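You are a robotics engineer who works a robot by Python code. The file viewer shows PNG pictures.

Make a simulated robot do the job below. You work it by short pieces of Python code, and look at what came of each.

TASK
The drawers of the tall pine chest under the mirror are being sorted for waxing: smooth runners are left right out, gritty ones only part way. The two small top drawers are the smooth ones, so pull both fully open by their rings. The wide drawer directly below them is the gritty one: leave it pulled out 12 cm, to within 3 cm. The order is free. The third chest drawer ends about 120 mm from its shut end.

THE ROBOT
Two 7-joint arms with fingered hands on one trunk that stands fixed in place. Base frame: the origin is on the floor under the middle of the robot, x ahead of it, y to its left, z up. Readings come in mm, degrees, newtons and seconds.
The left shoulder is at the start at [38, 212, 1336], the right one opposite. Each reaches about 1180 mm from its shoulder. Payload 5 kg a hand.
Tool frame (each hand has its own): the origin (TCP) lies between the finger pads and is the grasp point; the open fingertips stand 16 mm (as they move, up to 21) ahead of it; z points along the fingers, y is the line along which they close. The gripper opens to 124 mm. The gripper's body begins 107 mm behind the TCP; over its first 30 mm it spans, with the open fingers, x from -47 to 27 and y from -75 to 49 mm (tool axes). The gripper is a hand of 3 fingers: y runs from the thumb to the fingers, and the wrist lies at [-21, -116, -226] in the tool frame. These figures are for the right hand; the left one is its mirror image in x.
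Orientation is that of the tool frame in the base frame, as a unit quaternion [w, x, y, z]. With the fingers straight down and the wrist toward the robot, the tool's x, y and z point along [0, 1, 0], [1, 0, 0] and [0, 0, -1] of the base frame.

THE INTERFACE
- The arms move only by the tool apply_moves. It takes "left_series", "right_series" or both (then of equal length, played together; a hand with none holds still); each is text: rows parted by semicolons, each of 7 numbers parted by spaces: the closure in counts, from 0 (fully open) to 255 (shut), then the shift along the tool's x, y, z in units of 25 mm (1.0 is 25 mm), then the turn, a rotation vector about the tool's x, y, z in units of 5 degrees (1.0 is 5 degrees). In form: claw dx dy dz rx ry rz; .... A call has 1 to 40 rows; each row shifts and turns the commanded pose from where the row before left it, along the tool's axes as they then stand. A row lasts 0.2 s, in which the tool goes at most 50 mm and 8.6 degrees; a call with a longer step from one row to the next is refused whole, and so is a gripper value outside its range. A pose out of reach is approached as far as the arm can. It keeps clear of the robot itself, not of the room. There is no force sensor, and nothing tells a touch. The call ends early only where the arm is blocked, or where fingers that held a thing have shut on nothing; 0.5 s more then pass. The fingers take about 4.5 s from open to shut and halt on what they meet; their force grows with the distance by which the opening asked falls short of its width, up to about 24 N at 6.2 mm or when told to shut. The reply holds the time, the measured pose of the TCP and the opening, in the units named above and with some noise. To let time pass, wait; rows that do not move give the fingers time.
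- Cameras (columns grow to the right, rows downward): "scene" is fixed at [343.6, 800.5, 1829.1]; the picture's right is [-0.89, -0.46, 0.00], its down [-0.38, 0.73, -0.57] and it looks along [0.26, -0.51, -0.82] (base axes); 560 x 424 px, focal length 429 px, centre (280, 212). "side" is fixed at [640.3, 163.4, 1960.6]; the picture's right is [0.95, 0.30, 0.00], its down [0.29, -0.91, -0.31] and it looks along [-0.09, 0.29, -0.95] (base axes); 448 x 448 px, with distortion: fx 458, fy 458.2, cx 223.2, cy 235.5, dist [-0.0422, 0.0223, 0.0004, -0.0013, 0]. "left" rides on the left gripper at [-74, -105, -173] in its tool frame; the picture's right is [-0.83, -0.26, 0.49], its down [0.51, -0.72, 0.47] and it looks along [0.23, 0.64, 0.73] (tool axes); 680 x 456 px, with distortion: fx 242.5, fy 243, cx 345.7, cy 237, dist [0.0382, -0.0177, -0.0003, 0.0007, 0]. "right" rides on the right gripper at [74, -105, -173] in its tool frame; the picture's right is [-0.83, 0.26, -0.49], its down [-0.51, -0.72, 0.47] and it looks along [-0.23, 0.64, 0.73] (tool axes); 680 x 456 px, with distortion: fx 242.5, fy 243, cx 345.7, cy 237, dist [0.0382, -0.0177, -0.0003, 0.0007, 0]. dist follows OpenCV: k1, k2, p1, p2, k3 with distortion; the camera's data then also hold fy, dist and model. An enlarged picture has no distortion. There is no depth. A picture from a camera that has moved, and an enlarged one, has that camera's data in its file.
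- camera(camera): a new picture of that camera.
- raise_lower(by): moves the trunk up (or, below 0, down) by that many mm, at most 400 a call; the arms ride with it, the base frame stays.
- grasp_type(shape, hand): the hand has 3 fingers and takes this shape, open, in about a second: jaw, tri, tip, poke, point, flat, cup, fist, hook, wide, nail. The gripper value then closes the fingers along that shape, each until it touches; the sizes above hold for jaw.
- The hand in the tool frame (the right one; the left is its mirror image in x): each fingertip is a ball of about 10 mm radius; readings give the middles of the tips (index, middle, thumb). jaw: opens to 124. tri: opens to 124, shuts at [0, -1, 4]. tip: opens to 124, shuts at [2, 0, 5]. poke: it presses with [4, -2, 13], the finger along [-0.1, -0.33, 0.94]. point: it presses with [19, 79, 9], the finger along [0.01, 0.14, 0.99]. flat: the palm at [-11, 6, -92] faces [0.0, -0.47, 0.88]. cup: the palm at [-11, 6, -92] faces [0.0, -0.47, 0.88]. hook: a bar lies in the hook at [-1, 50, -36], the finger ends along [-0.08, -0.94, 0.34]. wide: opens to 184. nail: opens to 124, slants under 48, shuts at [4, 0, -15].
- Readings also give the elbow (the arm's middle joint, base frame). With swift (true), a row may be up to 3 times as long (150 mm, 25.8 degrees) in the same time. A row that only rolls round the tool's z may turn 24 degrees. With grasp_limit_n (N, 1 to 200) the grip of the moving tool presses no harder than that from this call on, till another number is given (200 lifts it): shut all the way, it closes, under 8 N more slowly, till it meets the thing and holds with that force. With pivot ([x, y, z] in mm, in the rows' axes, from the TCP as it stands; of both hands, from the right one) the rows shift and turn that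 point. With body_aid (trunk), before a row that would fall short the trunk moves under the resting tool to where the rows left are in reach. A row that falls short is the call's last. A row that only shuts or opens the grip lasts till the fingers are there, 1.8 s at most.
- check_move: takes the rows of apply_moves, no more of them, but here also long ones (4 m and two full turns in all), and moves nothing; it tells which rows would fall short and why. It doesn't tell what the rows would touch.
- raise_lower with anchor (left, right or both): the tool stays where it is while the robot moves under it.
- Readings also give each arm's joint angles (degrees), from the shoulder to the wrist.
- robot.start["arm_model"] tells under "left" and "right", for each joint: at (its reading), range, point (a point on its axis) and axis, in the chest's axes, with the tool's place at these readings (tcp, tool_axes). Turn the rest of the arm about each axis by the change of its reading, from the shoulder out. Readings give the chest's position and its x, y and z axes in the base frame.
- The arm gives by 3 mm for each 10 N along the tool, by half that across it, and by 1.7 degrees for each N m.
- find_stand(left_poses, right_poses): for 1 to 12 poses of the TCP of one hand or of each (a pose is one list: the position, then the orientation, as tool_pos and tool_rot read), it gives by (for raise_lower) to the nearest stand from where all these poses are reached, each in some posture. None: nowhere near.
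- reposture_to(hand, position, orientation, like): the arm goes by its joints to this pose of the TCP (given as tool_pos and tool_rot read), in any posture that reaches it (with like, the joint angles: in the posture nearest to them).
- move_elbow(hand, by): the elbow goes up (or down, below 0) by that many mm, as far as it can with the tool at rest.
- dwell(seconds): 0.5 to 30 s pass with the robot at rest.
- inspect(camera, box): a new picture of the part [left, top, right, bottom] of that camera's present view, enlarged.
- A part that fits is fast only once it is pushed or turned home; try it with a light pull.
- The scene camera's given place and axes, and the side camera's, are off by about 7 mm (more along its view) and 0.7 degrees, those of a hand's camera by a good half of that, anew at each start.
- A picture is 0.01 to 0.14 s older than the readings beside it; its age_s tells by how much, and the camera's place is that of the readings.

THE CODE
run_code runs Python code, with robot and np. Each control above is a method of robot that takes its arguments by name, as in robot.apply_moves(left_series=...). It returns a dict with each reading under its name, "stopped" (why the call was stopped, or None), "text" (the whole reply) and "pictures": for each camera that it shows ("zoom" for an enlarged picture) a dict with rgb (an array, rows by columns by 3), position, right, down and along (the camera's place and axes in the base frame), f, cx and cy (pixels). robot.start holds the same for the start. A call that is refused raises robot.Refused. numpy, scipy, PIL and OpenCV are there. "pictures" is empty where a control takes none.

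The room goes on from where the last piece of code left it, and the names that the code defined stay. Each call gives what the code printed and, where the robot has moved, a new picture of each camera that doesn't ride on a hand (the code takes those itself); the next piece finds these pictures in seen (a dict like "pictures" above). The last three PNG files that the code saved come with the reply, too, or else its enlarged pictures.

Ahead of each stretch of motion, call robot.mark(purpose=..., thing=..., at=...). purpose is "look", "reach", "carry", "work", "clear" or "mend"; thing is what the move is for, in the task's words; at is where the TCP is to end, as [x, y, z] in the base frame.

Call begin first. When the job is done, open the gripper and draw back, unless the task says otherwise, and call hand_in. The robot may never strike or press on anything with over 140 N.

Request:
begin()

```text
The code runs in /workdir/runs/start0.
clock: 0.0
left_tool_pos: [469.0, 518.8, 1185.9]
left_tool_rot: [0.0, 0.707, 0.707, 0.0]
left_gripper_width: 123.3
left_shape: jaw
left_fingertips: [[-9.4, 71.2, 4.2], [16.2, 71.4, 4.9], [0.0, -71.9, 1.8]]
left_joint angles: [4.4, 62.7, 43.0, 129.0, 70.7, -94.2, 18.5]
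left_elbow: [20.1, 647.1, 1139.4]
right_tool_pos: [799.3, 94.2, 1251.9]
right_tool_rot: [0.001, 0.707, 0.707, 0.0]
right_gripper_width: 123.9
right_shape: jaw
right_fingertips: [[8.9, 71.1, 4.1], [-15.5, 71.3, 5.0], [0.0, -72.2, 1.6]]
right_joint angles: [97.0, 12.1, -59.4, 86.4, 43.2, -100.2, 57.2]
right_elbow: [509.3, -282.5, 1277.6]
trunk travel left (down, up): [-521.0, 43.0]
chest position: [17.8, 1.0, 1341.4]
chest axes: [[0.9607, 0.0004, -0.2776], [-0.0004, 1.0, 0.0], [0.2776, 0.0001, 0.9607]]
at 0 s; pictures: scene, side
```

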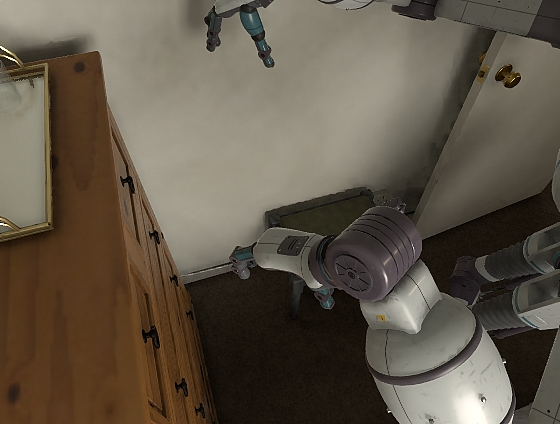

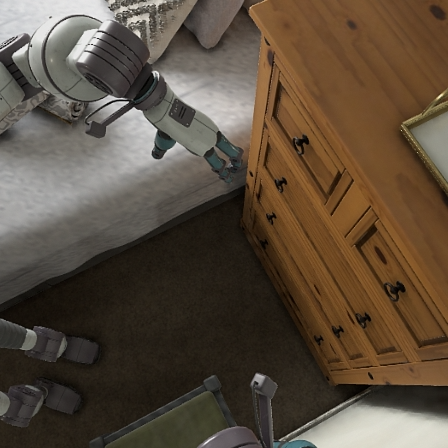

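```python
import numpy as np, cv2
from PIL import Image
print(robot.start.keys())
print(robot.start['arm_model'])
P={}
for c in ['scene','side','left','right']:
    r=robot.camera(camera=c)
    P[c]=r['pictures'][c]
    print(c,{k:v for k,v in P[c].items() if k!='rgb'})
def save(p,name,s=2):
    im=Image.fromarray(np.asarray(p['rgb']).astype(np.uint8)); im=im.resize((int(im.width*s),int(im.height*s)),Image.LANCZOS); im.save(name)
save(P['left'],'left0.png');save(P['right'],'right0.png');save(P['side'],'side0.png')
```

```text
dict_keys(['stopped', 'text', 'clock', 'left_tool_pos', 'left_tool_rot', 'left_gripper_width', 'left_shape', 'left_fingertips', 'left_joint angles', 'left_elbow', 'right_tool_pos', 'right_tool_rot', 'right_gripper_width', 'right_shape', 'right_fingertips', 'right_joint angles', 'right_elbow', 'trunk travel left (down, up)', 'chest position', 'chest axes', 'pictures', 'arm_model'])
{'left': {'at': [4.38, 62.71, 42.98, 128.95, 70.68, -94.19, 18.47], 'range': [[-66.0, 170.0], [-23.0, 147.0], [-147.0, 147.0], [2.0, 144.0], [-164.0, 164.0], [-115.0, 115.0], [-172.0, 172.0]], 'point': [[20.0, 127.9, 0.0], [20.0, 211.7, 0.0], [25.0, 339.3, -65.6], [61.3, 648.1, -195.0], [149.6, 635.4, -79.7], [302.6, 540.6, 160.7], [346.6, 540.6, 127.7]], 'axis': [[0.0, -1.0, 0.0], [0.9971, 0.0, 0.0763], [-0.035, -0.8887, 0.4572], [0.7294, -0.3354, -0.5962], [-0.5093, 0.3156, -0.8006], [-0.1896, -0.9486, -0.2533], [-0.8, -0.0003, 0.6001]], 'slides': [False, False, False, False, False, False, False], 'tcp': [476.5, 519.3, -23.8], 'tool_axes': [[-0.0004, 1.0, -0.0001], [0.9607, 0.0005, 0.2777], [0.2777, 0.0, -0.9607]]}, 'right': {'at': [97.03, 12.15, -59.45, 86.41, 43.23, -100.21, 57.15], 'range': [[-66.0, 170.0], [-23.0, 147.0], [-147.0, 147.0], [2.0, 144.0], [-164.0, 164.0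], [-115.0, 115.0], [-172.0, 172.0]], 'point': [[20.0, -128.0, 0.0], [20.0, -211.7, 0.0], [159.2, -241.9, 17.2], [488.4, -282.2, 76.2], [548.1, -174.7, 154.6], [601.6, 73.6, 314.7], [645.6, 73.6, 281.7]], 'axis': [[0.0, -1.0, 0.0], [0.1224, 0.0, -0.9925], [0.9703, -0.2104, 0.1197], [-0.2116, -0.4969, 0.8416], [0.1782, 0.8271, 0.5331], [0.5041, -0.542, 0.6724], [0.8001, 0.0, -0.5999]], 'slides': [False, False, False, False, False, False, False], 'tcp': [775.5, 94.9, 130.2], 'tool_axes': [[-0.0003, 1.0, -0.0003], [0.9606, 0.0003, 0.278], [0.278, -0.0003, -0.9606]]}}
scene {'position': array([ 343.6,  800.5, 1829.1]), 'right': array([-0.8862, -0.4633,  0.    ]), 'down': array([-0.3801,  0.7272, -0.5716]), 'along': array([ 0.2648, -0.5066, -0.8205]), 'f': 428.9, 'cx': 280.0, 'cy': 212.0, 'age_s': 0.128}
side {'position': array([ 640.3,  163.4, 1960.6]), 'right': array([0.953 , 0.3031, 0.    ]), 'down': array([ 0.2882, -0.9063, -0.309 ]), 'along': array([-0.0937,  0.2945, -0.9511]), 'f': 458.0, 'cx': 223.2, 'cy': 235.5, 'fy': 458.2, 'dist': array([-0.0422,  0.0223,  0.0004, -0.0013,  0.    ]), 'model': 'radial', 'age_s': 0.127}
left {'position': array([ 364.8,  445.5, 1359.7]), 'right': array([-0.2605, -0.8303, -0.4927]), 'down': array([-0.7219,  0.5063, -0.4715]), 'along': array([ 0.641 ,  0.2328, -0.7313]), 'f': 242.5, 'cx': 345.7, 'cy': 237.0, 'fy': 243.0, 'dist': array([ 0.0382, -0.0177, -0.0003,  0.0007,  0.    ]), 'model': 'radial', 'age_s': 0.034}
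right {'position': array([ 694.5,  168.3, 1423.5]), 'right': array([ 0.2632, -0.8292,  0.493 ]), 'down': array([-0.7199, -0.509 , -0.4718]), 'along': array([ 0.6422, -0.2307, -0.7309]), 'f': 242.5, 'cx': 345.7, 'cy': 237.0, 'fy': 243.0, 'dist': array([ 0.0382, -0.0177, -0.0003,  0.0007,  0.    ]), 'model': 'radial', 'age_s': 0.045}
at 0 s; pictures: left0.png, right0.png, side0.png
```

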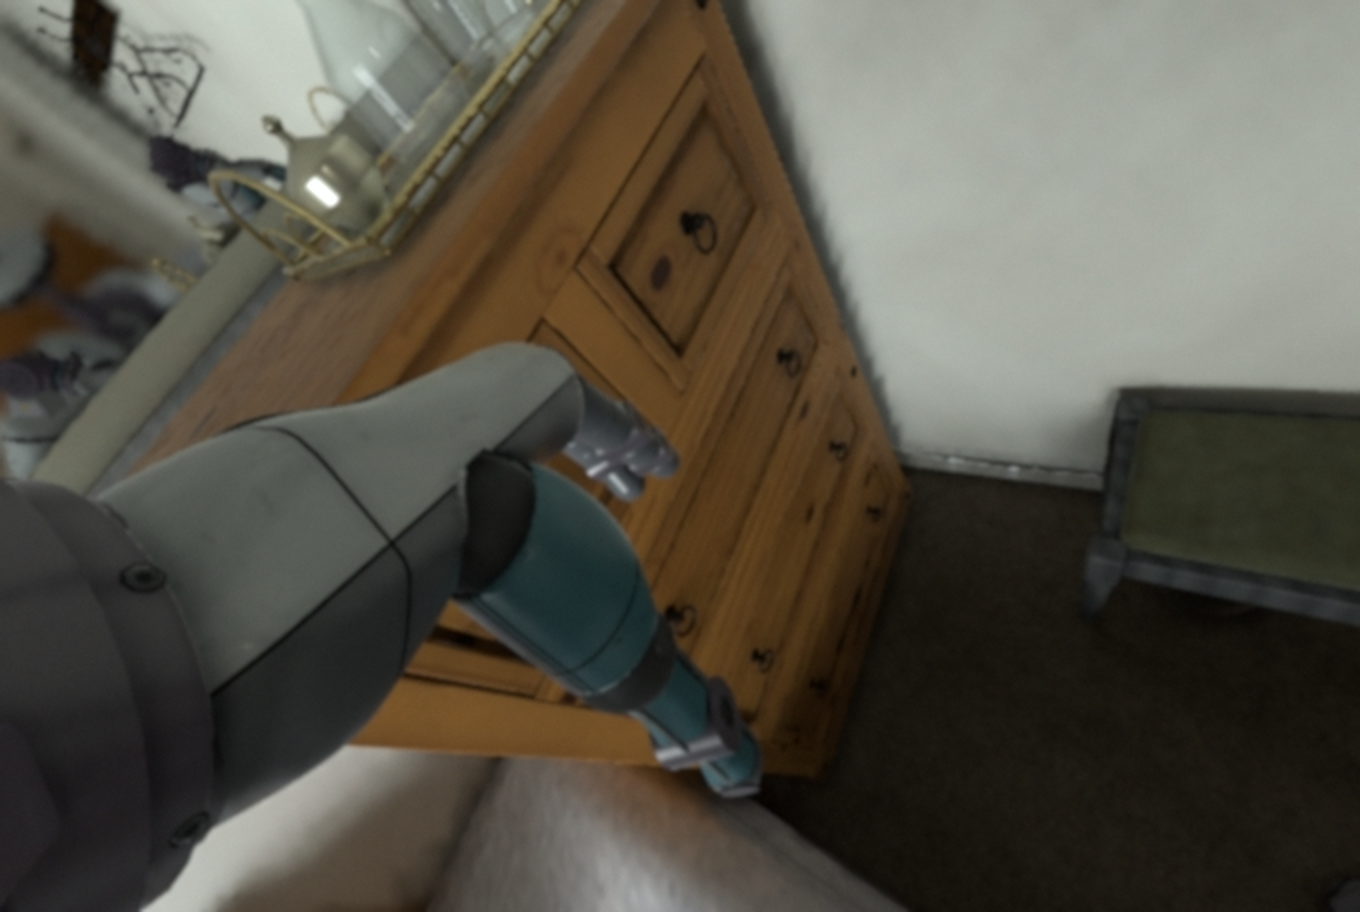

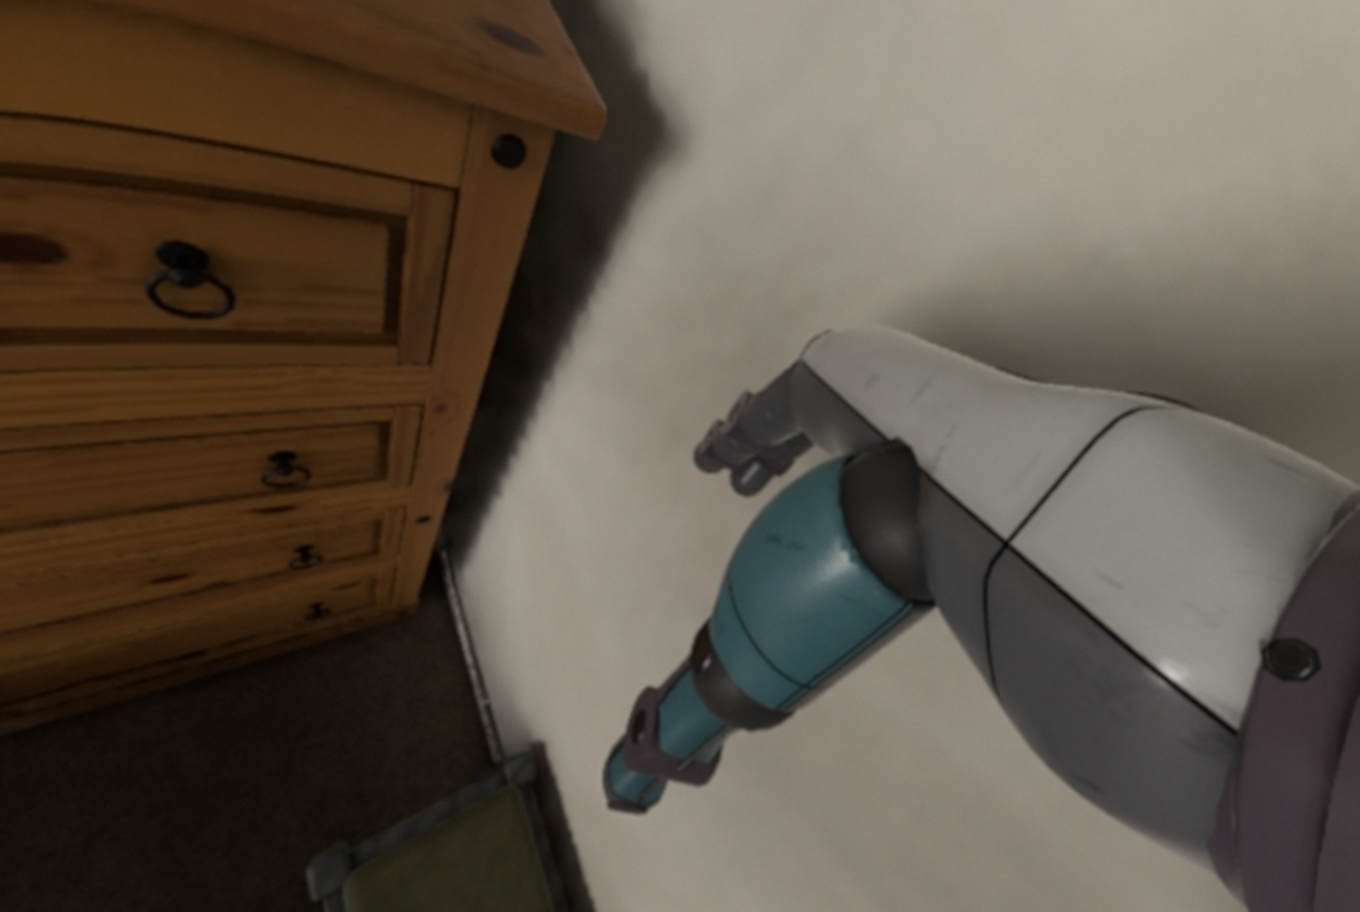

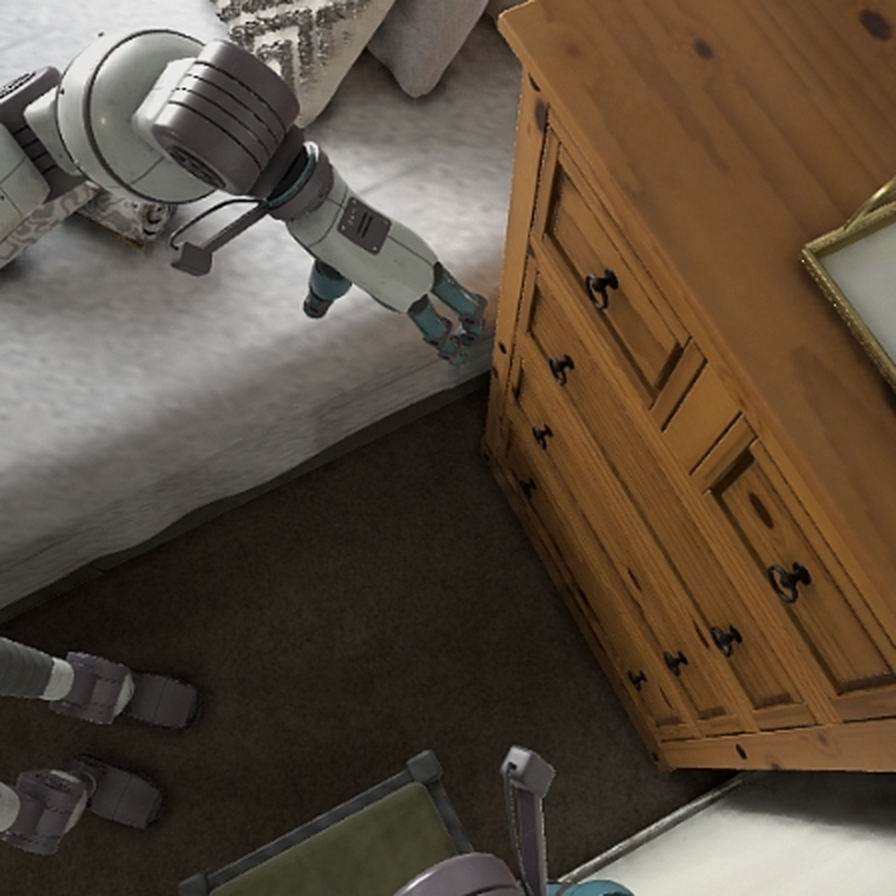

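```python
Z={}
def zoom(cam,box,name):
    r=robot.inspect(camera=cam,box=box)
    p=r['pictures']['zoom']; Z[name]=p
    Image.fromarray(np.asarray(p['rgb']).astype(np.uint8)).save(name+'.png')
    print(name,p['rgb'].shape,{k:v for k,v in p.items() if k!='rgb'})
    return p
zoom('right',[55,100,135,180],'r_R')
zoom('side',[370,265,420,315],'s_R')
zoom('side',[276,120,326,170],'s_L')
```

```text
r_R (455, 680, 3) {'position': array([ 694.5,  168.3, 1423.5]), 'right': array([ 0.2632, -0.8292,  0.493 ]), 'down': array([-0.7199, -0.509 , -0.4718]), 'along': array([ 0.6422, -0.2307, -0.7309]), 'f': 1394.2, 'cx': 1760.7, 'cy': 775.6, 'age_s': 0.045}
s_R (448, 448, 3) {'position': array([ 640.3,  163.4, 1960.6]), 'right': array([0.953 , 0.3031, 0.    ]), 'down': array([ 0.2882, -0.9063, -0.309 ]), 'along': array([-0.0937,  0.2945, -0.9511]), 'f': 4014.8, 'cx': -1294.4, 'cy': -257.2, 'age_s': 0.127}
s_L (448, 448, 3) {'position': array([ 640.3,  163.4, 1960.6]), 'right': array([0.953 , 0.3031, 0.    ]), 'down': array([ 0.2882, -0.9063, -0.309 ]), 'along': array([-0.0937,  0.2945, -0.9511]), 'f': 4062.6, 'cx': -469.5, 'cy': 1030.0, 'age_s': 0.127}
at 0 s; pictures: r_R.png, s_R.png, s_L.png
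```

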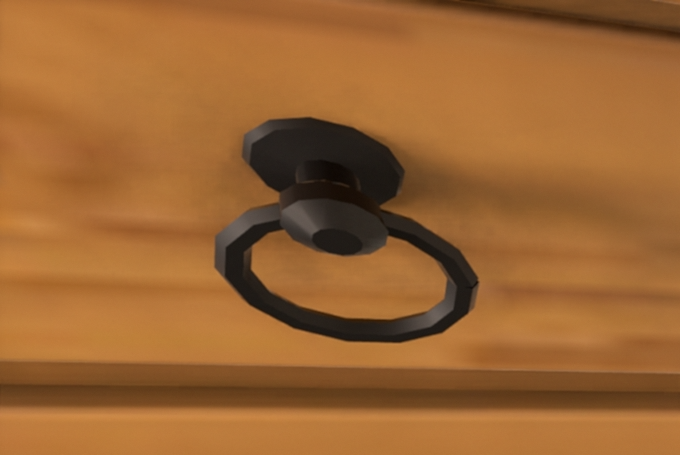

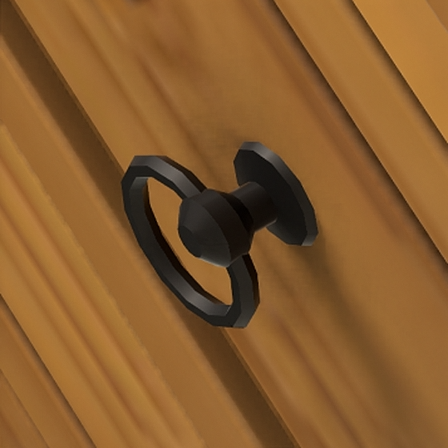

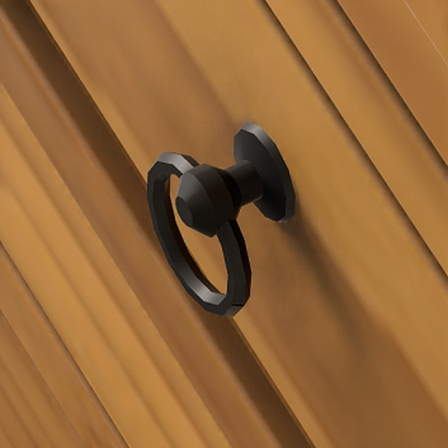

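```python
zoom('scene',[100,160,160,205],'c_R')
zoom('scene',[120,313,180,358],'c_L')
zoom('left',[320,95,380,135],'l_R')
```

```text
c_R (424, 560, 3) {'position': array([ 343.6,  800.5, 1829.1]), 'right': array([-0.8862, -0.4633,  0.    ]), 'down': array([-0.3801,  0.7272, -0.5716]), 'along': array([ 0.2648, -0.5066, -0.8205]), 'f': 4003.1, 'cx': 1680.0, 'cy': 487.3, 'age_s': 0.128}
c_L (424, 560, 3) {'position': array([ 343.6,  800.5, 1829.1]), 'right': array([-0.8862, -0.4633,  0.    ]), 'down': array([-0.3801,  0.7272, -0.5716]), 'along': array([ 0.2648, -0.5066, -0.8205]), 'f': 4003.1, 'cx': 1493.3, 'cy': -940.7, 'age_s': 0.128}
l_R (455, 680, 3) {'position': array([ 364.8,  445.5, 1359.7]), 'right': array([-0.2605, -0.8303, -0.4927]), 'down': array([-0.7219,  0.5063, -0.4715]), 'along': array([ 0.641 ,  0.2328, -0.7313]), 'f': 2768.0, 'cx': 291.3, 'cy': 1604.4, 'age_s': 0.034}
at 0 s; pictures: c_R.png, c_L.png, l_R.png
```

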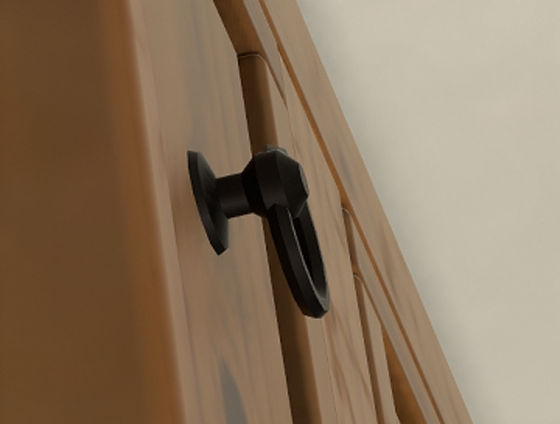

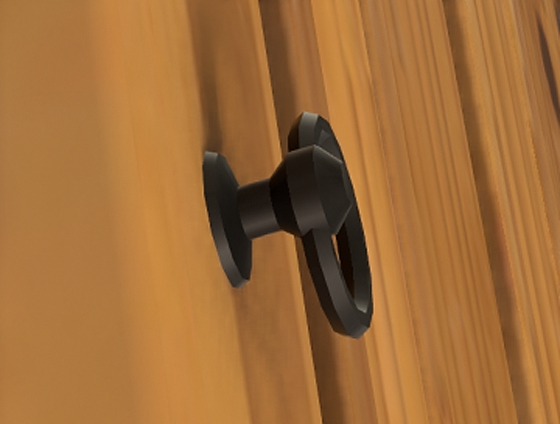

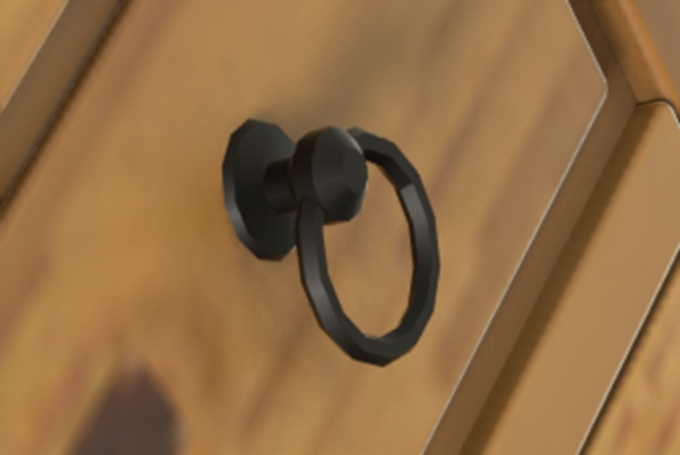

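```python
zoom('side',[338,295,388,345],'s_WR')
zoom('side',[256,160,306,210],'s_WL')
zoom('right',[113,213,173,253],'r_WR')
```

```text
s_WR (448, 448, 3) {'position': array([ 640.3,  163.4, 1960.6]), 'right': array([0.953 , 0.3031, 0.    ]), 'down': array([ 0.2882, -0.9063, -0.309 ]), 'along': array([-0.0937,  0.2945, -0.9511]), 'f': 4028.3, 'cx': -1013.9, 'cy': -523.6, 'age_s': 0.127}
s_WL (448, 448, 3) {'position': array([ 640.3,  163.4, 1960.6]), 'right': array([0.953 , 0.3031, 0.    ]), 'down': array([ 0.2882, -0.9063, -0.309 ]), 'along': array([-0.0937,  0.2945, -0.9511]), 'f': 4083.4, 'cx': -292.7, 'cy': 674.9, 'age_s': 0.127}
r_WR (455, 680, 3) {'position': array([ 694.5,  168.3, 1423.5]), 'right': array([ 0.2632, -0.8292,  0.493 ]), 'down': array([-0.7199, -0.509 , -0.4718]), 'along': array([ 0.6422, -0.2307, -0.7309]), 'f': 2810.8, 'cx': 2652.5, 'cy': 272.7, 'age_s': 0.045}
at 0 s; pictures: s_WR.png, s_WL.png, r_WR.png
```

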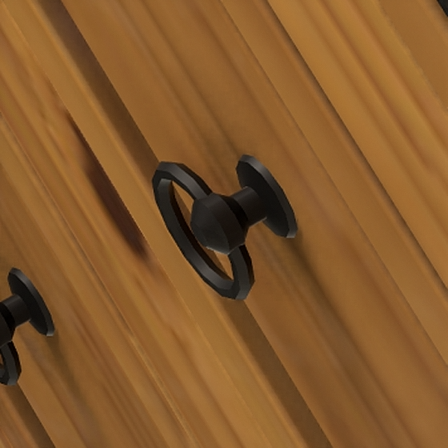

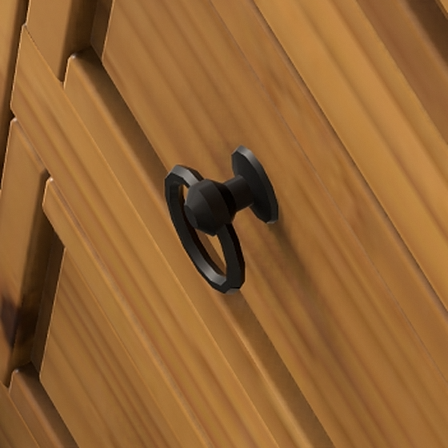

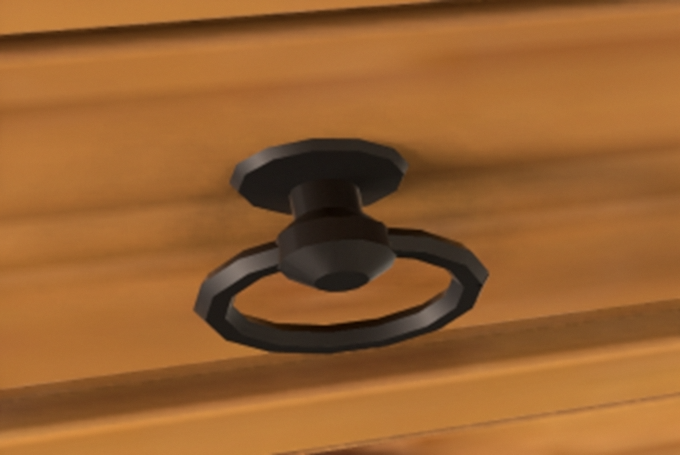

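```python
zoom('scene',[125,214,185,259],'c_WR')
zoom('scene',[152,364,212,409],'c_WL')
zoom('left',[310,290,370,330],'l_WL')
```

```text
c_WR (424, 560, 3) {'position': array([ 343.6,  800.5, 1829.1]), 'right': array([-0.8862, -0.4633,  0.    ]), 'down': array([-0.3801,  0.7272, -0.5716]), 'along': array([ 0.2648, -0.5066, -0.8205]), 'f': 4003.1, 'cx': 1446.7, 'cy': -16.7, 'age_s': 0.128}
c_WL (424, 560, 3) {'position': array([ 343.6,  800.5, 1829.1]), 'right': array([-0.8862, -0.4633,  0.    ]), 'down': array([-0.3801,  0.7272, -0.5716]), 'along': array([ 0.2648, -0.5066, -0.8205]), 'f': 4003.1, 'cx': 1194.7, 'cy': -1416.7, 'age_s': 0.128}
l_WL (455, 680, 3) {'position': array([ 364.8,  445.5, 1359.7]), 'right': array([-0.2605, -0.8303, -0.4927]), 'down': array([-0.7219,  0.5063, -0.4715]), 'along': array([ 0.641 ,  0.2328, -0.7313]), 'f': 2753.4, 'cx': 404.3, 'cy': -596.1, 'age_s': 0.034}
at 0 s; pictures: c_WR.png, c_WL.png, l_WL.png
```

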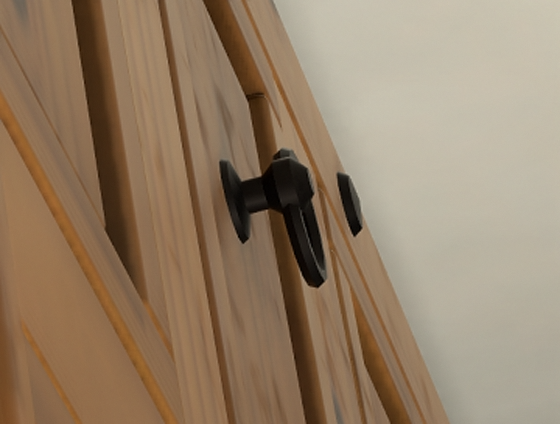

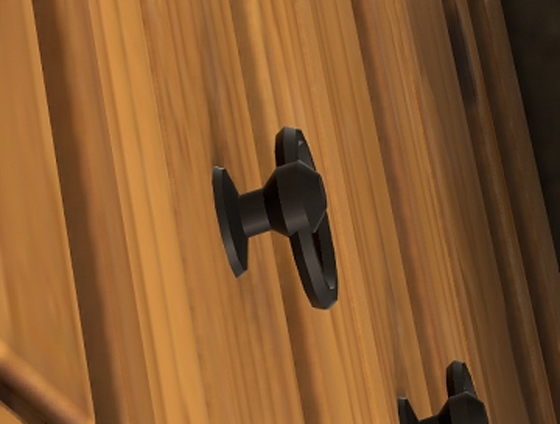

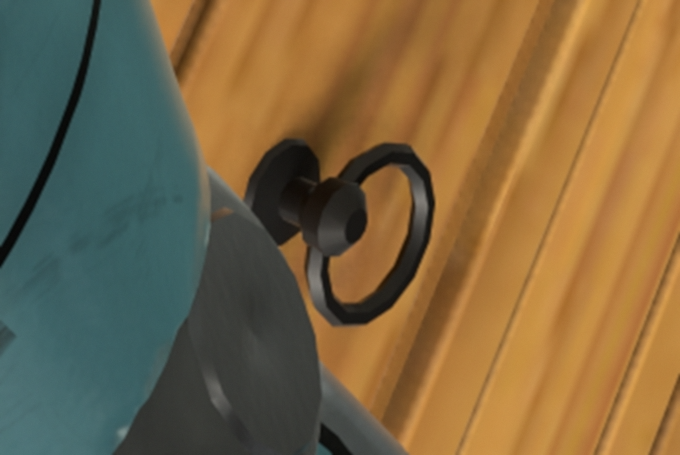

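```python
np.set_printoptions(precision=1,suppress=True,linewidth=160)
def ray(p,u,v):
    if 'dist' in p and p['dist'] is not None:
        K=np.array([[p['f'],0,p['cx']],[0,p.get('fy',p['f']),p['cy']],[0,0,1]],float)
        x,y=cv2.undistortPoints(np.array([[[u,v]]],float),K,np.array(p['dist'],float))[0,0]
    else:
        x=(u-p['cx'])/p['f'];y=(v-p['cy'])/p['f']
    d=x*np.array(p['right'])+y*np.array(p['down'])+np.array(p['along'])
    return np.array(p['position'],float),d/np.linalg.norm(d)
def proj(p,X):
    X=np.atleast_2d(X)-np.array(p['position'])
    c=np.stack([X@np.array(p['right']),X@np.array(p['down']),X@np.array(p['along'])],1)
    if 'dist' in p and p['dist'] is not None:
        K=np.array([[p['f'],0,p['cx']],[0,p.get('fy',p['f']),p['cy']],[0,0,1]],float)
        return cv2.projectPoints(c,np.zeros(3),np.zeros(3),K,np.array(p['dist'],float))[0][:,0]
    return np.stack([c[:,0]/c[:,2]*p['f']+p['cx'],c[:,1]/c[:,2]*p['f']+p['cy']],1)
def tri(obs):
    A=np.zeros((3,3));b=np.zeros(3);R=[]
    for p,u,v in obs:
        if isinstance(p,str):p=Z[p]
        o,d=ray(p,u,v);M=np.eye(3)-np.outer(d,d);A+=M;b+=M@o;R.append((o,M))
    X=np.linalg.solve(A,b)
    return X,np.array([np.linalg.norm(M@(X-o)) for o,M in R])
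tips={'R':[('r_R',337,241),('s_R',191,241),('c_R',303,183),('l_R',356,177)],
'L':[('s_L',184,211),('c_L',346,180)],
'WR':[('s_WR',199,231),('r_WR',342,281),('c_WR',311,180)],
'WL':[('s_WL',190,217),('c_WL',322,190),('l_WL',356,226)]}
roses={'R':[('r_R',323,163),('s_R',277,194),('c_R',207,202),('l_R',262,190)],
'L':[('s_L',265,174),('c_L',226,220)],
'WR':[('s_WR',267,196),('r_WR',319,177),('c_WR',234,201)],
'WL':[('s_WL',255,184),('c_WL',230,221),('l_WL',283,193)]}
T={};RO={}
for k in tips:
    T[k],e=tri(tips[k]);RO[k],e2=tri(roses[k]);print(k,T[k],e,RO[k],e2,T[k]-RO[k])
print(T['L']-T['R'],T['WL']-T['WR'])
for a,b in (('L','R'),('WL','WR')):
    d=T[a]-T[b];print(np.degrees(np.arctan2(d[1],d[0]))-90,np.linalg.norm(d))
```

```text
R [ 900.1  421.3 1095.9] [3.1 2.2 6.7 1.9] [ 915.4  437.  1097.4] [3.2 2.2 6.5 1.6] [-15.3 -15.8  -1.5]
L [ 645.   672.9 1103.6] [3.9 3.9] [ 660.7  689.1 1102.3] [3.7 3.7] [-15.7 -16.2   1.3]
WR [917.6 403.2 837.4] [2.1 5.2 6.7] [933.5 419.1 836.7] [1.8 5.  6.7] [-15.9 -15.9   0.7]
WL [627.6 691.4 836. ] [4.1 5.  4. ] [643.1 707.3 835.8] [4.2 4.7 4.3] [-15.6 -15.9   0.2]
[-255.1  251.7    7.7] [-290.   288.2   -1.4]
45.383331028749296 358.39919803437965
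45.17780270058984 408.86578058722813
at 0 s; pictures: none, as the robot has not moved
```

```python
zoom('side',[230,0,448,218],'s_a')
zoom('side',[268,210,448,390],'s_b')
zoom('side',[60,20,260,220],'s_hand')
```

```text
s_a (448, 448, 3) {'position': array([ 640.3,  163.4, 1960.6]), 'right': array([1. , 0.3, 0. ]), 'down': array([ 0.3, -0.9, -0.3]), 'along': array([-0.1,  0.3, -1. ]), 'f': 922.6, 'cx': -13.8, 'cy': 483.0, 'age_s': 0.127}
s_b (448, 448, 3) {'position': array([ 640.3,  163.4, 1960.6]), 'right': array([1. , 0.3, 0. ]), 'down': array([ 0.3, -0.9, -0.3]), 'along': array([-0.1,  0.3, -1. ]), 'f': 1119.9, 'cx': -109.7, 'cy': 64.1, 'age_s': 0.127}
s_hand (448, 448, 3) {'position': array([ 640.3,  163.4, 1960.6]), 'right': array([1. , 0.3, 0. ]), 'down': array([ 0.3, -0.9, -0.3]), 'along': array([-0.1,  0.3, -1. ]), 'f': 1013.0, 'cx': 365.1, 'cy': 482.1, 'age_s': 0.127}
at 0 s; pictures: s_a.png, s_b.png, s_hand.png
```

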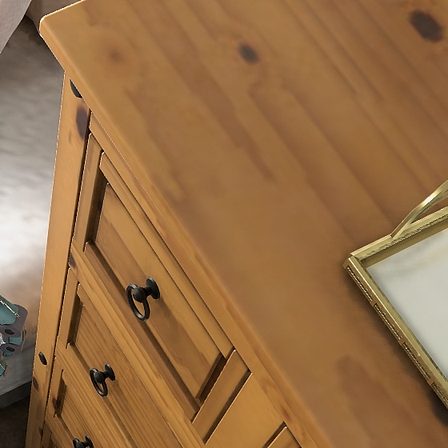

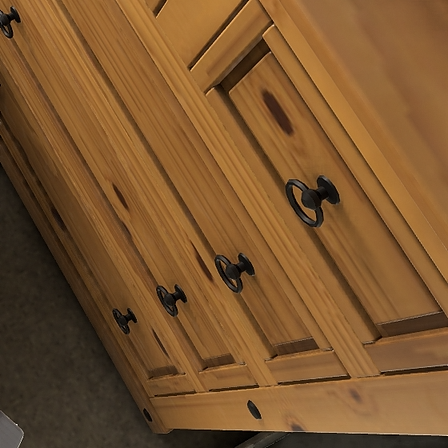

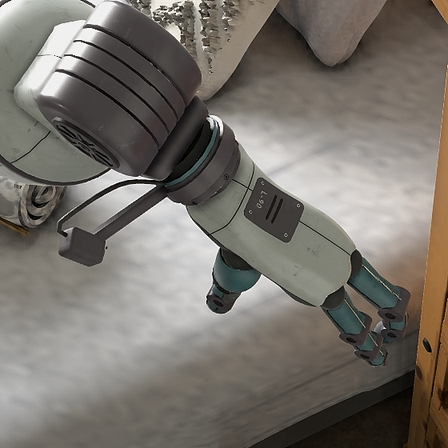

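```python
zoom('scene',[190,0,290,76],'c_rh')
zoom('scene',[220,215,350,315],'c_lh')
zoom('right',[0,0,330,221],'r_a')
```

```text
c_rh (424, 560, 3) {'position': array([ 343.6,  800.5, 1829.1]), 'right': array([-0.9, -0.5,  0. ]), 'down': array([-0.4,  0.7, -0.6]), 'along': array([ 0.3, -0.5, -0.8]), 'f': 2392.8, 'cx': 503.2, 'cy': 1182.7, 'age_s': 0.128}
c_lh (424, 560, 3) {'position': array([ 343.6,  800.5, 1829.1]), 'right': array([-0.9, -0.5,  0. ]), 'down': array([-0.4,  0.7, -0.6]), 'along': array([ 0.3, -0.5, -0.8]), 'f': 1818.6, 'cx': 258.8, 'cy': -12.7, 'age_s': 0.128}
r_a (455, 680, 3) {'position': array([ 694.5,  168.3, 1423.5]), 'right': array([ 0.3, -0.8,  0.5]), 'down': array([-0.7, -0.5, -0.5]), 'along': array([ 0.6, -0.2, -0.7]), 'f': 442.9, 'cx': 708.3, 'cy': 483.5, 'age_s': 0.045}
at 0 s; pictures: c_rh.png, c_lh.png, r_a.png
```

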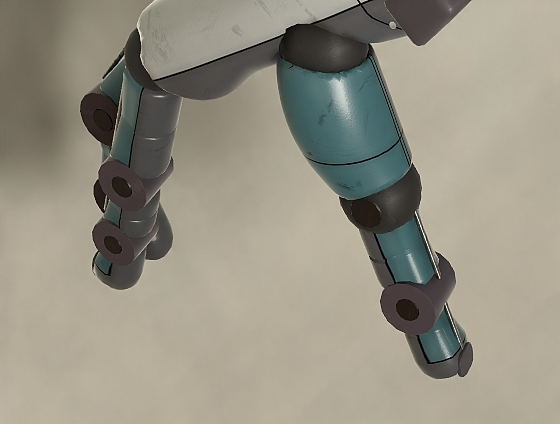

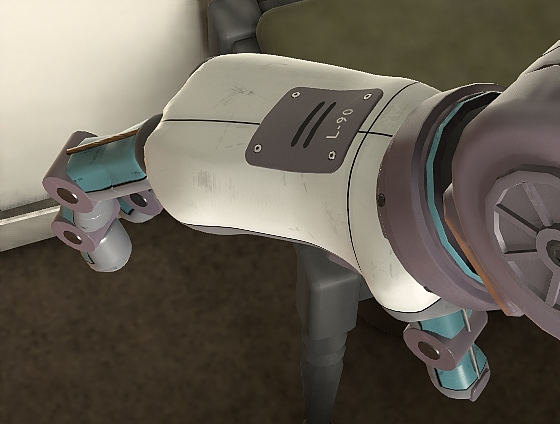

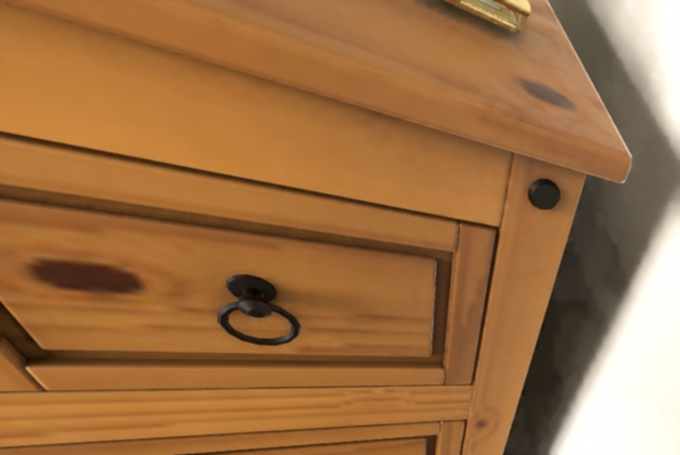

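```python
th=np.radians(45.25)
A=np.array([np.cos(th),np.sin(th),0]);U=np.array([-np.sin(th),np.cos(th),0]);ZZ=np.array([0,0,1.])
C=np.stack([A,U,ZZ],1)
def toC(X):return np.array(X)@C
def frC(x):return C@np.array(x,float)
def onplane(p,u,v,n,d):
    if isinstance(p,str):p=Z[p]
    o,r=ray(p,u,v);return o+r*(d-n@o)/(n@r)
for k in T:print(k,toC(T[k]),toC(RO[k]))
print('top corner R',[ (toC(x),e) for x,e in [tri([('r_a',630,156),(P['scene'],99,52)])]])
a0=954
for nm,uv in dict(tr=(499,227),br=(473,386),bl=(45,391),tm=(250,180)).items():print(nm,toC(onplane('r_a',*uv,A,a0)))
for nm,uv in dict(tl=(578/2,266/2),bl=(684/2,393/2),tr=(703/2,57/2)).items():print(nm,toC(onplane(P['left'],*uv,A,a0)))
print('top corner L',toC(onplane('s_a',41,19,ZZ,1295)))
print('wall',toC(onplane(P['side'],590/2,868/2,ZZ,0)),toC(onplane(P['side'],735/2,775/2,ZZ,0)),toC(onplane(P['left'],910/2,468/2,ZZ,0)),toC(onplane(P['left'],1100/2,490/2,ZZ,0)),toC(onplane(P['scene'],186,283,ZZ,0)))
x,e=tri([(P['side'],424/2,765/2),(P['left'],1108/2,548/2),(P['right'],328/2,868/2)]);print('bench',toC(x),e)
print('bed',toC(onplane(P['side'],480/2,388/2,ZZ,0)),toC(onplane(P['side'],0,625/2,ZZ,0)))
print('door',toC(onplane(P['scene'],417,238,ZZ,0)),toC(onplane(P['scene'],545,192,ZZ,0)))
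# ring outline
for nm,pts,tp,ro in [('r_R',[(215,250),(240,295),(290,326),(360,341),(405,342),(460,320),(479,290),(460,252),(410,218),(250,210)],(337,241),(323,163)),('l_R',[(300,270),(318,325),(350,358),(383,366),(412,350),(432,315),(440,265),(432,210),(412,165),(385,138)],(356,177),(262,190))]:
    t=toC(onplane(nm,*tp,A,932));r_=toC(onplane(nm,*ro,A,955))
    for ap in (939,941,943):
        Q=np.array([toC(onplane(nm,*q,A,ap)) for q in pts])[:,1:]
        s=np.linalg.lstsq(np.c_[2*Q,np.ones(len(Q))],(Q**2).sum(1),rcond=None)[0]
        print(nm,ap,t,r_,s[:2],np.sqrt(s[2]+s[0]**2+s[1]**2),np.ptp(Q,axis=0))
```

```text
R [ 932.8 -342.6 1095.9] [ 954.8 -342.4 1097.4]
L [ 932.    15.7 1103.6] [ 954.5   15.9 1102.3]
WR [ 932.3 -367.8  837.4] [ 954.8 -367.9  836.7]
WL [932.8  41.1 836. ] [955.1  41.2 835.8]
top corner R [(array([ 935.7, -569.1, 1269.9]), array([0.3, 0.3]))]
tr [ 954.  -495.4 1180.5]
br [ 954.  -495.6  980.8]
bl [ 954.  -212.7  982.5]
tm [ 954.  -355.  1179.7]
tl [ 954. -197. 1175.]
bl [ 954.  -196.1  983.5]
tr [ 954.  -488.4 1177.9]
top corner L [ 916.   220.9 1295. ]
wall [ 731.2 -642.1    0. ] [1083.  -628.7    0. ] [ 965.2 -636.3    0. ] [ 541.4 -644.6    0. ] [ 963.7 -643.3    0. ]
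bench [ 534.9 -323.6  434.4] [4.6 4.7 4.4]
bed [1024.9  368.1    0. ] [-149.6  361.2    0. ]
door [-179.2 -537.     0. ] [-972.4 -587.9    0. ]
r_R 939 [ 932.  -340.3 1093.7] [ 955.  -339.9 1094.2] [-340.4 1076. ] 22.27308448974968 [42.8 41.5]
r_R 941 [ 932.  -340.3 1093.7] [ 955.  -339.9 1094.2] [-340.2 1073.9] 22.407853340030893 [43.1 41.7]
r_R 943 [ 932.  -340.3 1093.7] [ 955.  -339.9 1094.2] [-340.  1071.8] 22.542622190345984 [43.3 42. ]
l_R 939 [ 932.  -343.4 1094.2] [ 955.  -343.8 1095.4] [-344.6 1078. ] 22.480209291368997 [45.4 34. ]
l_R 941 [ 932.  -343.4 1094.2] [ 955.  -343.8 1095.4] [-346.8 1076.4] 22.60312321361399 [45.7 34.2]
l_R 943 [ 932.  -343.4 1094.2] [ 955.  -343.8 1095.4] [-349.  1074.9] 22.726037135894195 [45.9 34.4]
at 0 s; pictures: none, as the robot has not moved
```

```python
from scipy.spatial.transform import Rotation as Rot, Slerp
def q2R(q):return Rot.from_quat([q[1],q[2],q[3],q[0]]).as_matrix()
def R2q(R):
    q=Rot.from_matrix(R).as_quat();return [float(q[3]),float(q[0]),float(q[1]),float(q[2])]
def mkR(y,z):
    y=np.array(y,float);z=np.array(z,float);return np.stack([np.cross(y,z),y,z],1)
def pose(c,R):return [float(v) for v in frC(c)]+R2q(R)
ORI={'up':mkR(ZZ,A),'down':mkR(-ZZ,A),'+U':mkR(U,A),'-U':mkR(-U,A)}
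G={'L':(940,15.5,1079),'R':(940,-342.5,1079),'WL':(940,41,819),'WR':(940,-368,819)}
for hand in ('left','right'):
  for k in (('L','R','WL') if hand=='left' else ('R','WR')):
    for o in ORI:
        g=np.array(G[k]);tr=400 if k in('L','R') else 190
        ps=[pose(g-[d,0,0],ORI[o]) for d in (0,tr/2,tr)]
        try:r=robot.find_stand(**{hand+'_poses':ps});print(hand,k,o,r['text'][:150])
        except Exception as e:print(hand,k,o,'ERR',e)
```

```text
left L up by: 0.0
left L down by: -500.0
left L +U by: None
left L -U by: None
left R up by: -100.0
left R down by: 0.0
left R +U by: -300.0
left R -U by: 0.0
left WL up by: -100.0
left WL down by: 0.0
left WL +U by: -100.0
left WL -U by: 0.0
right R up by: -400.0
right R down by: -100.0
right R +U by: -300.0
right R -U by: -300.0
right WR up by: -500.0
right WR down by: -400.0
right WR +U by: -500.0
right WR -U by: -500.0
at 0 s; pictures: scene, side
```

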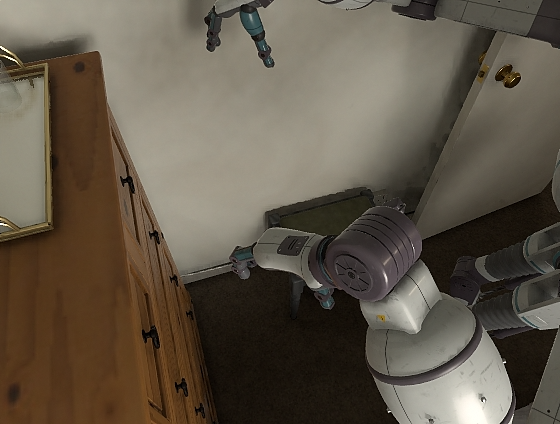

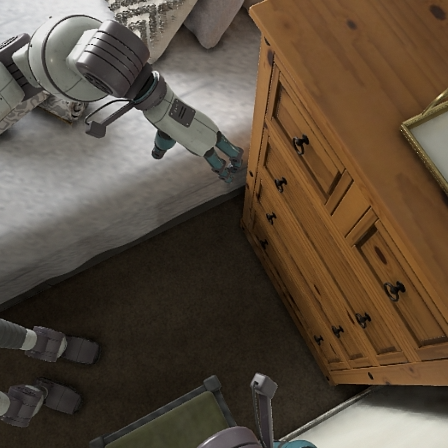

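```python
from scipy.optimize import least_squares
AM=robot.start['arm_model']
S=dict(robot.start)
def fk(hand,q,st=None):
    st=st or S;m=AM[hand];R=np.eye(3);t=np.zeros(3);pts=[]
    for i in range(7):
        ax=np.array(m['axis'][i]);ax/=np.linalg.norm(ax);p=np.array(m['point'][i])
        pts.append(R@p+t)
        Ri=Rot.from_rotvec(ax*np.radians(q[i]-m['at'][i])).as_matrix()
        t=t+R@(p-Ri@p);R=R@Ri
    Rc=np.array(st['chest axes']).T;pc=np.array(st['chest position'])
    return Rc@(R@np.array(m['tcp'])+t)+pc,Rc@R@np.array(m['tool_axes']).T,np.array(pts)@Rc.T+pc
for h in ('left','right'):
    p,R,pts=fk(h,S[h+'_joint angles']);print(toC(p));print(toC(pts));print(np.linalg.norm(pts[3]-pts[1]),np.linalg.norm(pts[5]-pts[3]))
def cur(h):return np.array(S[h+'_tool_pos'],float),q2R(S[h+'_tool_rot'])
def rows_from(p0,R0,path):
    out=[]
    for p,R,c in path:
        d=R0.T@(p-p0)/25;r=np.degrees(Rot.from_matrix(R0.T@R).as_rotvec())/5
        out.append('%d %.4f %.4f %.4f %.4f %.4f %.4f'%(round(c),*d,*r));p0,R0=p,R
    return '; '.join(out)
def chk(h,poses):
    p0,R0=cur(h)
    r=robot.check_move(**{h+'_series':rows_from(p0,R0,[(frC(c),R,0) for c,R in poses])})
    return r
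def pitch(R,deg):return Rot.from_rotvec(U*np.radians(deg)).as_matrix()@R
def yaw(R,deg):return Rot.from_rotvec(ZZ*np.radians(deg)).as_matrix()@R
def roll(R,deg):return Rot.from_rotvec(A*np.radians(deg)).as_matrix()@R
for h,k in (('right','R'),('left','L'),('left','WL'),('left','R')):
  for ro in (-45,0,45,90,135):
    R=roll(ORI['up'],ro);g=np.array(G[k])
    r=chk(h,[(g-[d,0,0],R) for d in ((80,0,100,200,300,350,400,450) if k in 'LR' else (80,0,120,200))])
    print(h,k,ro,r['text'][:400].replace('\n',' | '))
print(r.keys())
```

```text
[ 699.3   33.4 1186.6]
[[ 117.6   64.5 1335.8]
 [ 177.1  123.5 1335.8]
 [ 258.2  222.9 1271.4]
 [ 476.7  441.1 1137. ]
 [ 549.8  349.2 1223.3]
 [ 632.8  130.8 1412. ]
 [ 656.1  107.2 1368.1]]
479.76908711472004 443.06391477320165
[ 631.2 -499.2 1251.3]
[[ -64.1 -115.7 1335.8]
 [-123.5 -174.7 1335.8]
 [ -47.3 -294.2 1313.7]
 [ 158.6 -558.5 1278.8]
 [ 290.6 -539.  1337.6]
 [ 534.2 -432.1 1476.8]
 [ 557.6 -455.6 1432.9]]
479.76638450739074 443.04624814607587
right R -45 right hand would fall short: row 2 (row 2: joint 2 at its end (1 is at the shoulder); short by 17.0 mm and 0.0 degrees; another posture of the arm reaches the last pose; with body_aid the robot looks for a place from which the rows are in reach) | right fingertips at the last pose, as now bent (base frame): [[551.0, 150.0, 1123.0], [564.0, 139.0, 1141.0], [626.0, 73.0, 1028.0]]
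right R 0 right hand would fall short: row 2 (row 2: joint 2 at its end (1 is at the shoulder); short by 17.0 mm and 0.0 degrees; another posture of the arm reaches the last pose; with body_aid the robot looks for a place from which the rows are in reach) | right fingertips at the last pose, as now bent (base frame): [[585.0, 117.0, 1150.0], [603.0, 100.0, 1151.0], [590.0, 109.0, 1007.0]]
right R 45 right hand would fall short: row 2, 3 (row 2: joint 7 at its end (1 is at the shoulder); short by 67.0 mm and 0.0 degrees; another posture of the arm reaches the last pose; with body_aid the robot looks for a place from which the rows are in reach) | right fingertips at the last pose, as now bent (base frame): [[622.0, 80.0, 1136.0], [636.0, 67.0, 1119.0], [554.0, 145.0, 1028.0]]
right R 90 right hand would fall short: row 2 (row 2: joint 2, 7 at its end (1 is at the shoulder); short by 12.0 mm and 1.0 degrees; another posture of the arm reaches the last pose; with body_aid the robot looks for a place from which the rows are in reach) | right fingertips at the last pose, as now bent (base frame): [[642.0, 61.0, 1088.0], [643.0, 61.0, 1063.0], [539.0, 160.0, 1079.0]]
right R 135 right hand would fall short: row 2 (row 2: joint 2, 7 at its end (1 is at the shoulder); short by 6.0 mm and 0.0 degrees; another posture of the arm reaches the last pose; with body_aid the robot looks for a place from which the rows are in reach) | right fingertips at the last pose, as now bent (base frame): [[631.0, 71.0, 1035.0], [620.0, 84.0, 1017.0], [554.0, 145.0, 1130.0]]
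left L -45 every row is in reach | left fingertips at the last pose, as now bent (base frame): [[306.0, 393.0, 1136.0], [294.0, 406.0, 1119.0], [372.0, 325.0, 1029.0]]
left L 0 every row is in reach | left fingertips at the last pose, as now bent (base frame): [[344.0, 356.0, 1151.0], [327.0, 374.0, 1151.0], [336.0, 361.0, 1008.0]]
left L 45 left hand would fall short: row 7, 8 (row 7: joint 4 at its end (1 is at the shoulder); short by 11.0 mm and 0.0 degrees; no clear posture reaches the last pose from here; it does with the tool turned by [8.0, -7.0, 11.0] degrees about the base axes; with body_aid the robot looks for a place from which the rows are in reach) | left fingertips at the last pose, as now bent (base frame): [[378.0, 322.
left L 90 left hand would fall short: row 5, 6, 7, 8 (row 5: joint 4 at its end (1 is at the shoulder); short by 29.0 mm and 0.0 degrees; no clear posture reaches the last pose from here; it does with the tool turned by [21.0, -21.0, 0.0] degrees about the base axes; with body_aid the robot looks for a place from which the rows are in reach) | left fingertips at the last pose, as now bent (base frame): [[388.
left L 135 left hand would fall short: row 5, 6, 7, 8 (row 5: joint 4 at its end (1 is at the shoulder); short by 79.0 mm and 0.0 degrees; the last pose is in reach with the trunk moved by -500.0 mm; with body_aid the robot looks for a place from which the rows are in reach) | left fingertips at the last pose, as now bent (base frame): [[369.0, 331.0, 1023.0], [382.0, 320.0, 1041.0], [300.0, 397.0, 1131.0]]
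left WL -45 every row is in reach | left fingertips at the last pose, as now bent (base frame): [[464.0, 589.0, 877.0], [452.0, 602.0, 859.0], [530.0, 521.0, 769.0]]
left WL 0 every row is in reach | left fingertips at the last pose, as now bent (base frame): [[502.0, 551.0, 891.0], [485.0, 570.0, 891.0], [494.0, 556.0, 748.0]]
left WL 45 every row is in reach | left fingertips at the last pose, as now bent (base frame): [[535.0, 518.0, 864.0], [524.0, 531.0, 881.0], [458.0, 592.0, 769.0]]
left WL 90 every row is in reach | left fingertips at the last pose, as now bent (base frame): [[546.0, 508.0, 811.0], [546.0, 509.0, 836.0], [443.0, 607.0, 820.0]]
left WL 135 every row is in reach | left fingertips at the last pose, as now bent (base frame): [[526.0, 527.0, 763.0], [540.0, 515.0, 781.0], [458.0, 592.0, 871.0]]
left R -45 every row is in reach | left fingertips at the last pose, as now bent (base frame): [[561.0, 141.0, 1136.0], [549.0, 154.0, 1119.0], [627.0, 73.0, 1029.0]]
left R 0 every row is in reach | left fingertips at the last pose, as now bent (base frame): [[598.0, 104.0, 1151.0], [581.0, 122.0, 1151.0], [590.0, 109.0, 1008.0]]
left R 45 every row is in reach | left fingertips at the last pose, as now bent (base frame): [[632.0, 70.0, 1124.0], [620.0, 84.0, 1141.0], [554.0, 145.0, 1029.0]]
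left R 90 every row is in reach | left fingertips at the last pose, as now bent (base frame): [[642.0, 60.0, 1071.0], [643.0, 61.0, 1096.0], [539.0, 159.0, 1080.0]]
left R 135 every row is in reach | left fingertips at the last pose, as now bent (base frame): [[623.0, 79.0, 1023.0], [636.0, 68.0, 1041.0], [554.0, 145.0, 1131.0]]
dict_keys(['stopped', 'text', 'every row is in reach', 'left fingertips at the last pose, as now bent (base frame)', 'pictures'])
at 0 s; pictures: scene, side
```

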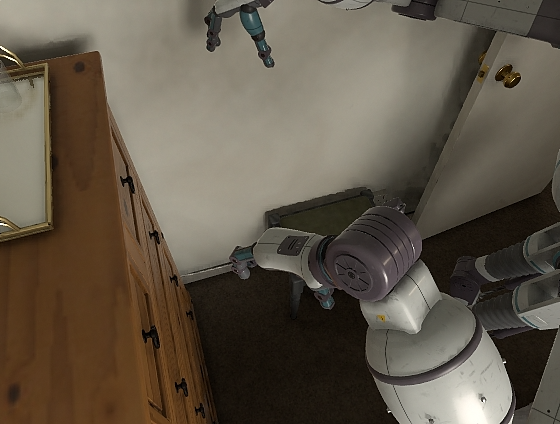

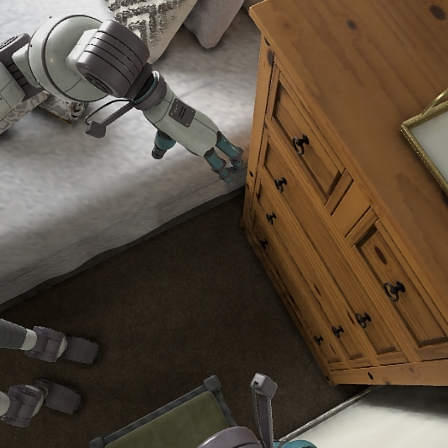

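```python
print('back',toC(onplane(P['left'],95/2,495/2,ZZ,1270)),toC(onplane(P['left'],282/2,280/2,ZZ,1270)),toC(onplane(P['left'],125/2,475/2,ZZ,1270)), toC(onplane(P['side'],447,0,ZZ,1270)))
h='left'
for k in ('WL','L','R'):
  for ro in (-60,-75,-90):
    R=roll(ORI['up'],ro);g=np.array(G[k])
    r=chk(h,[(g-[d,0,0],R) for d in ((80,0,100,200,250,300,350,400,450) if k in 'LR' else (80,0,120,200))])
    print(h,k,ro,r['text'].split('\n')[0][:330])
def ik(h,p,R,q0,w=0.02):
    lo,hi=np.array(AM[h]['range']).T
    def f(q):
        pp,RR,_=fk(h,q);return np.r_[pp-p,5*np.degrees(Rot.from_matrix(RR.T@R).as_rotvec()),w*(q-q0)]
    s=least_squares(f,np.clip(q0,lo+1.01,hi-1.01),bounds=(lo+1,hi-1));return s.x,np.linalg.norm(s.fun[:6])
for ro in (0,-60,-90):
    R=roll(ORI['up'],ro);p0,R0=cur('left');q=np.array(S['left_joint angles'])
    sl=Slerp([0,1],Rot.from_matrix([R0,R]));g=frC(np.array(G['WL'])-[70,0,0])
    print('roll',ro,np.degrees(Rot.from_matrix(R0.T@R).magnitude()))
    for t in np.linspace(0,1,21):
        q,e=ik('left',p0+(g-p0)*t,sl(t).as_matrix(),q)
        if round(t*20)%5==0:print(q,round(e,1),toC(fk('left',q)[2][[3,5]]).ravel())
```

```text
back [1469.1  187.7 1270. ] [1427.9 -140.5 1270. ] [1382.1  145.7 1270. ] [1280.1   83.9 1270. ]
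left WL -60 every row is in reach
left WL -75 every row is in reach
left WL -90 left hand would fall short: row 1, 2, 3, 4 (row 1: joint 7 at its end (1 is at the shoulder); short by 24.0 mm and 9.0 degrees; another posture of the arm reaches the last pose; with body_aid the robot looks for a place from which the rows are in reach)
left L -60 every row is in reach
left L -75 every row is in reach
left L -90 every row is in reach
left R -60 every row is in reach
left R -75 every row is in reach
left R -90 every row is in reach
roll 0 98.51061485370515
[  4.4  62.8  42.8 129.1  70.7 -94.1  18.7] 0.0 [ 477.   441.1 1137.4  632.3  129.4 1411.4]
[ -3.8  42.2  40.6 135.7  39.4 -71.9  12.5] 0.0 [ 354.2  425.8 1008.   584.9  145.  1261.5]
[ -4.3  18.8  33.6 128.8  12.4 -36.7   6.2] 0.0 [ 209.9  336.3  907.1  564.7  137.1 1082.5]
[  4.5   0.7  35.6 107.5   0.8   6.7  -0.5] 0.0 [148.7 190.4 861.6 583.1 107.6 890.3]
[19.6 -0.3 41.2 71.5  2.2 53.3 -5.8] 0.0 [231.6  98.7 859.8 644.5  62.4 703.2]
roll -60 129.1620300147776
[  4.4  62.8  42.8 129.1  70.7 -94.1  18.7] 0.0 [ 477.   441.1 1137.4  632.3  129.4 1411.4]
[ -1.2  36.   42.4 135.5  38.9 -71.9  22.2] 0.0 [ 330.2  396.3  972.1  582.7  159.6 1248.7]
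[  3.2   5.7  38.6 128.4  12.3 -37.7  23.6] 0.0 [ 171.3  228.7  867.8  556.3  131.1 1064.2]
[ 18.7 -16.1  48.7 107.3   4.3   3.3  23.5] 0.0 [133.1  16.6 870.2 574.3  53.4 886.6]
[ 36.4 -15.8  61.2  74.9  13.   43.8  25.6] 0.0 [231.8 -73.6 901.9 644.5 -48.6 742.6]
roll -90 148.76997604159007
[  4.4  62.8  42.8 129.1  70.7 -94.1  18.7] 0.0 [ 477.   441.1 1137.4  632.3  129.4 1411.4]
[  0.2  34.1  43.5 134.7  40.6 -73.2  27.4] 0.0 [ 325.7  383.2  960.8  587.   167.5 1246.3]
[  6.7   2.   41.5 128.4  14.2 -42.4  33.7] 0.0 [ 169.1  188.6  860.6  557.3  131.9 1066.5]
[ 26.2 -22.   56.1 109.7   3.8  -6.2  38.6] 0.0 [139.7 -54.  891.7 572.7  38.1 907.9]
[ 28.5 -12.1  42.9  82.4  66.   43.1   9.1] 0.0 [212.4 -20.5 879.6 644.5 -74.8 797.7]
at 0 s; pictures: scene, side
```

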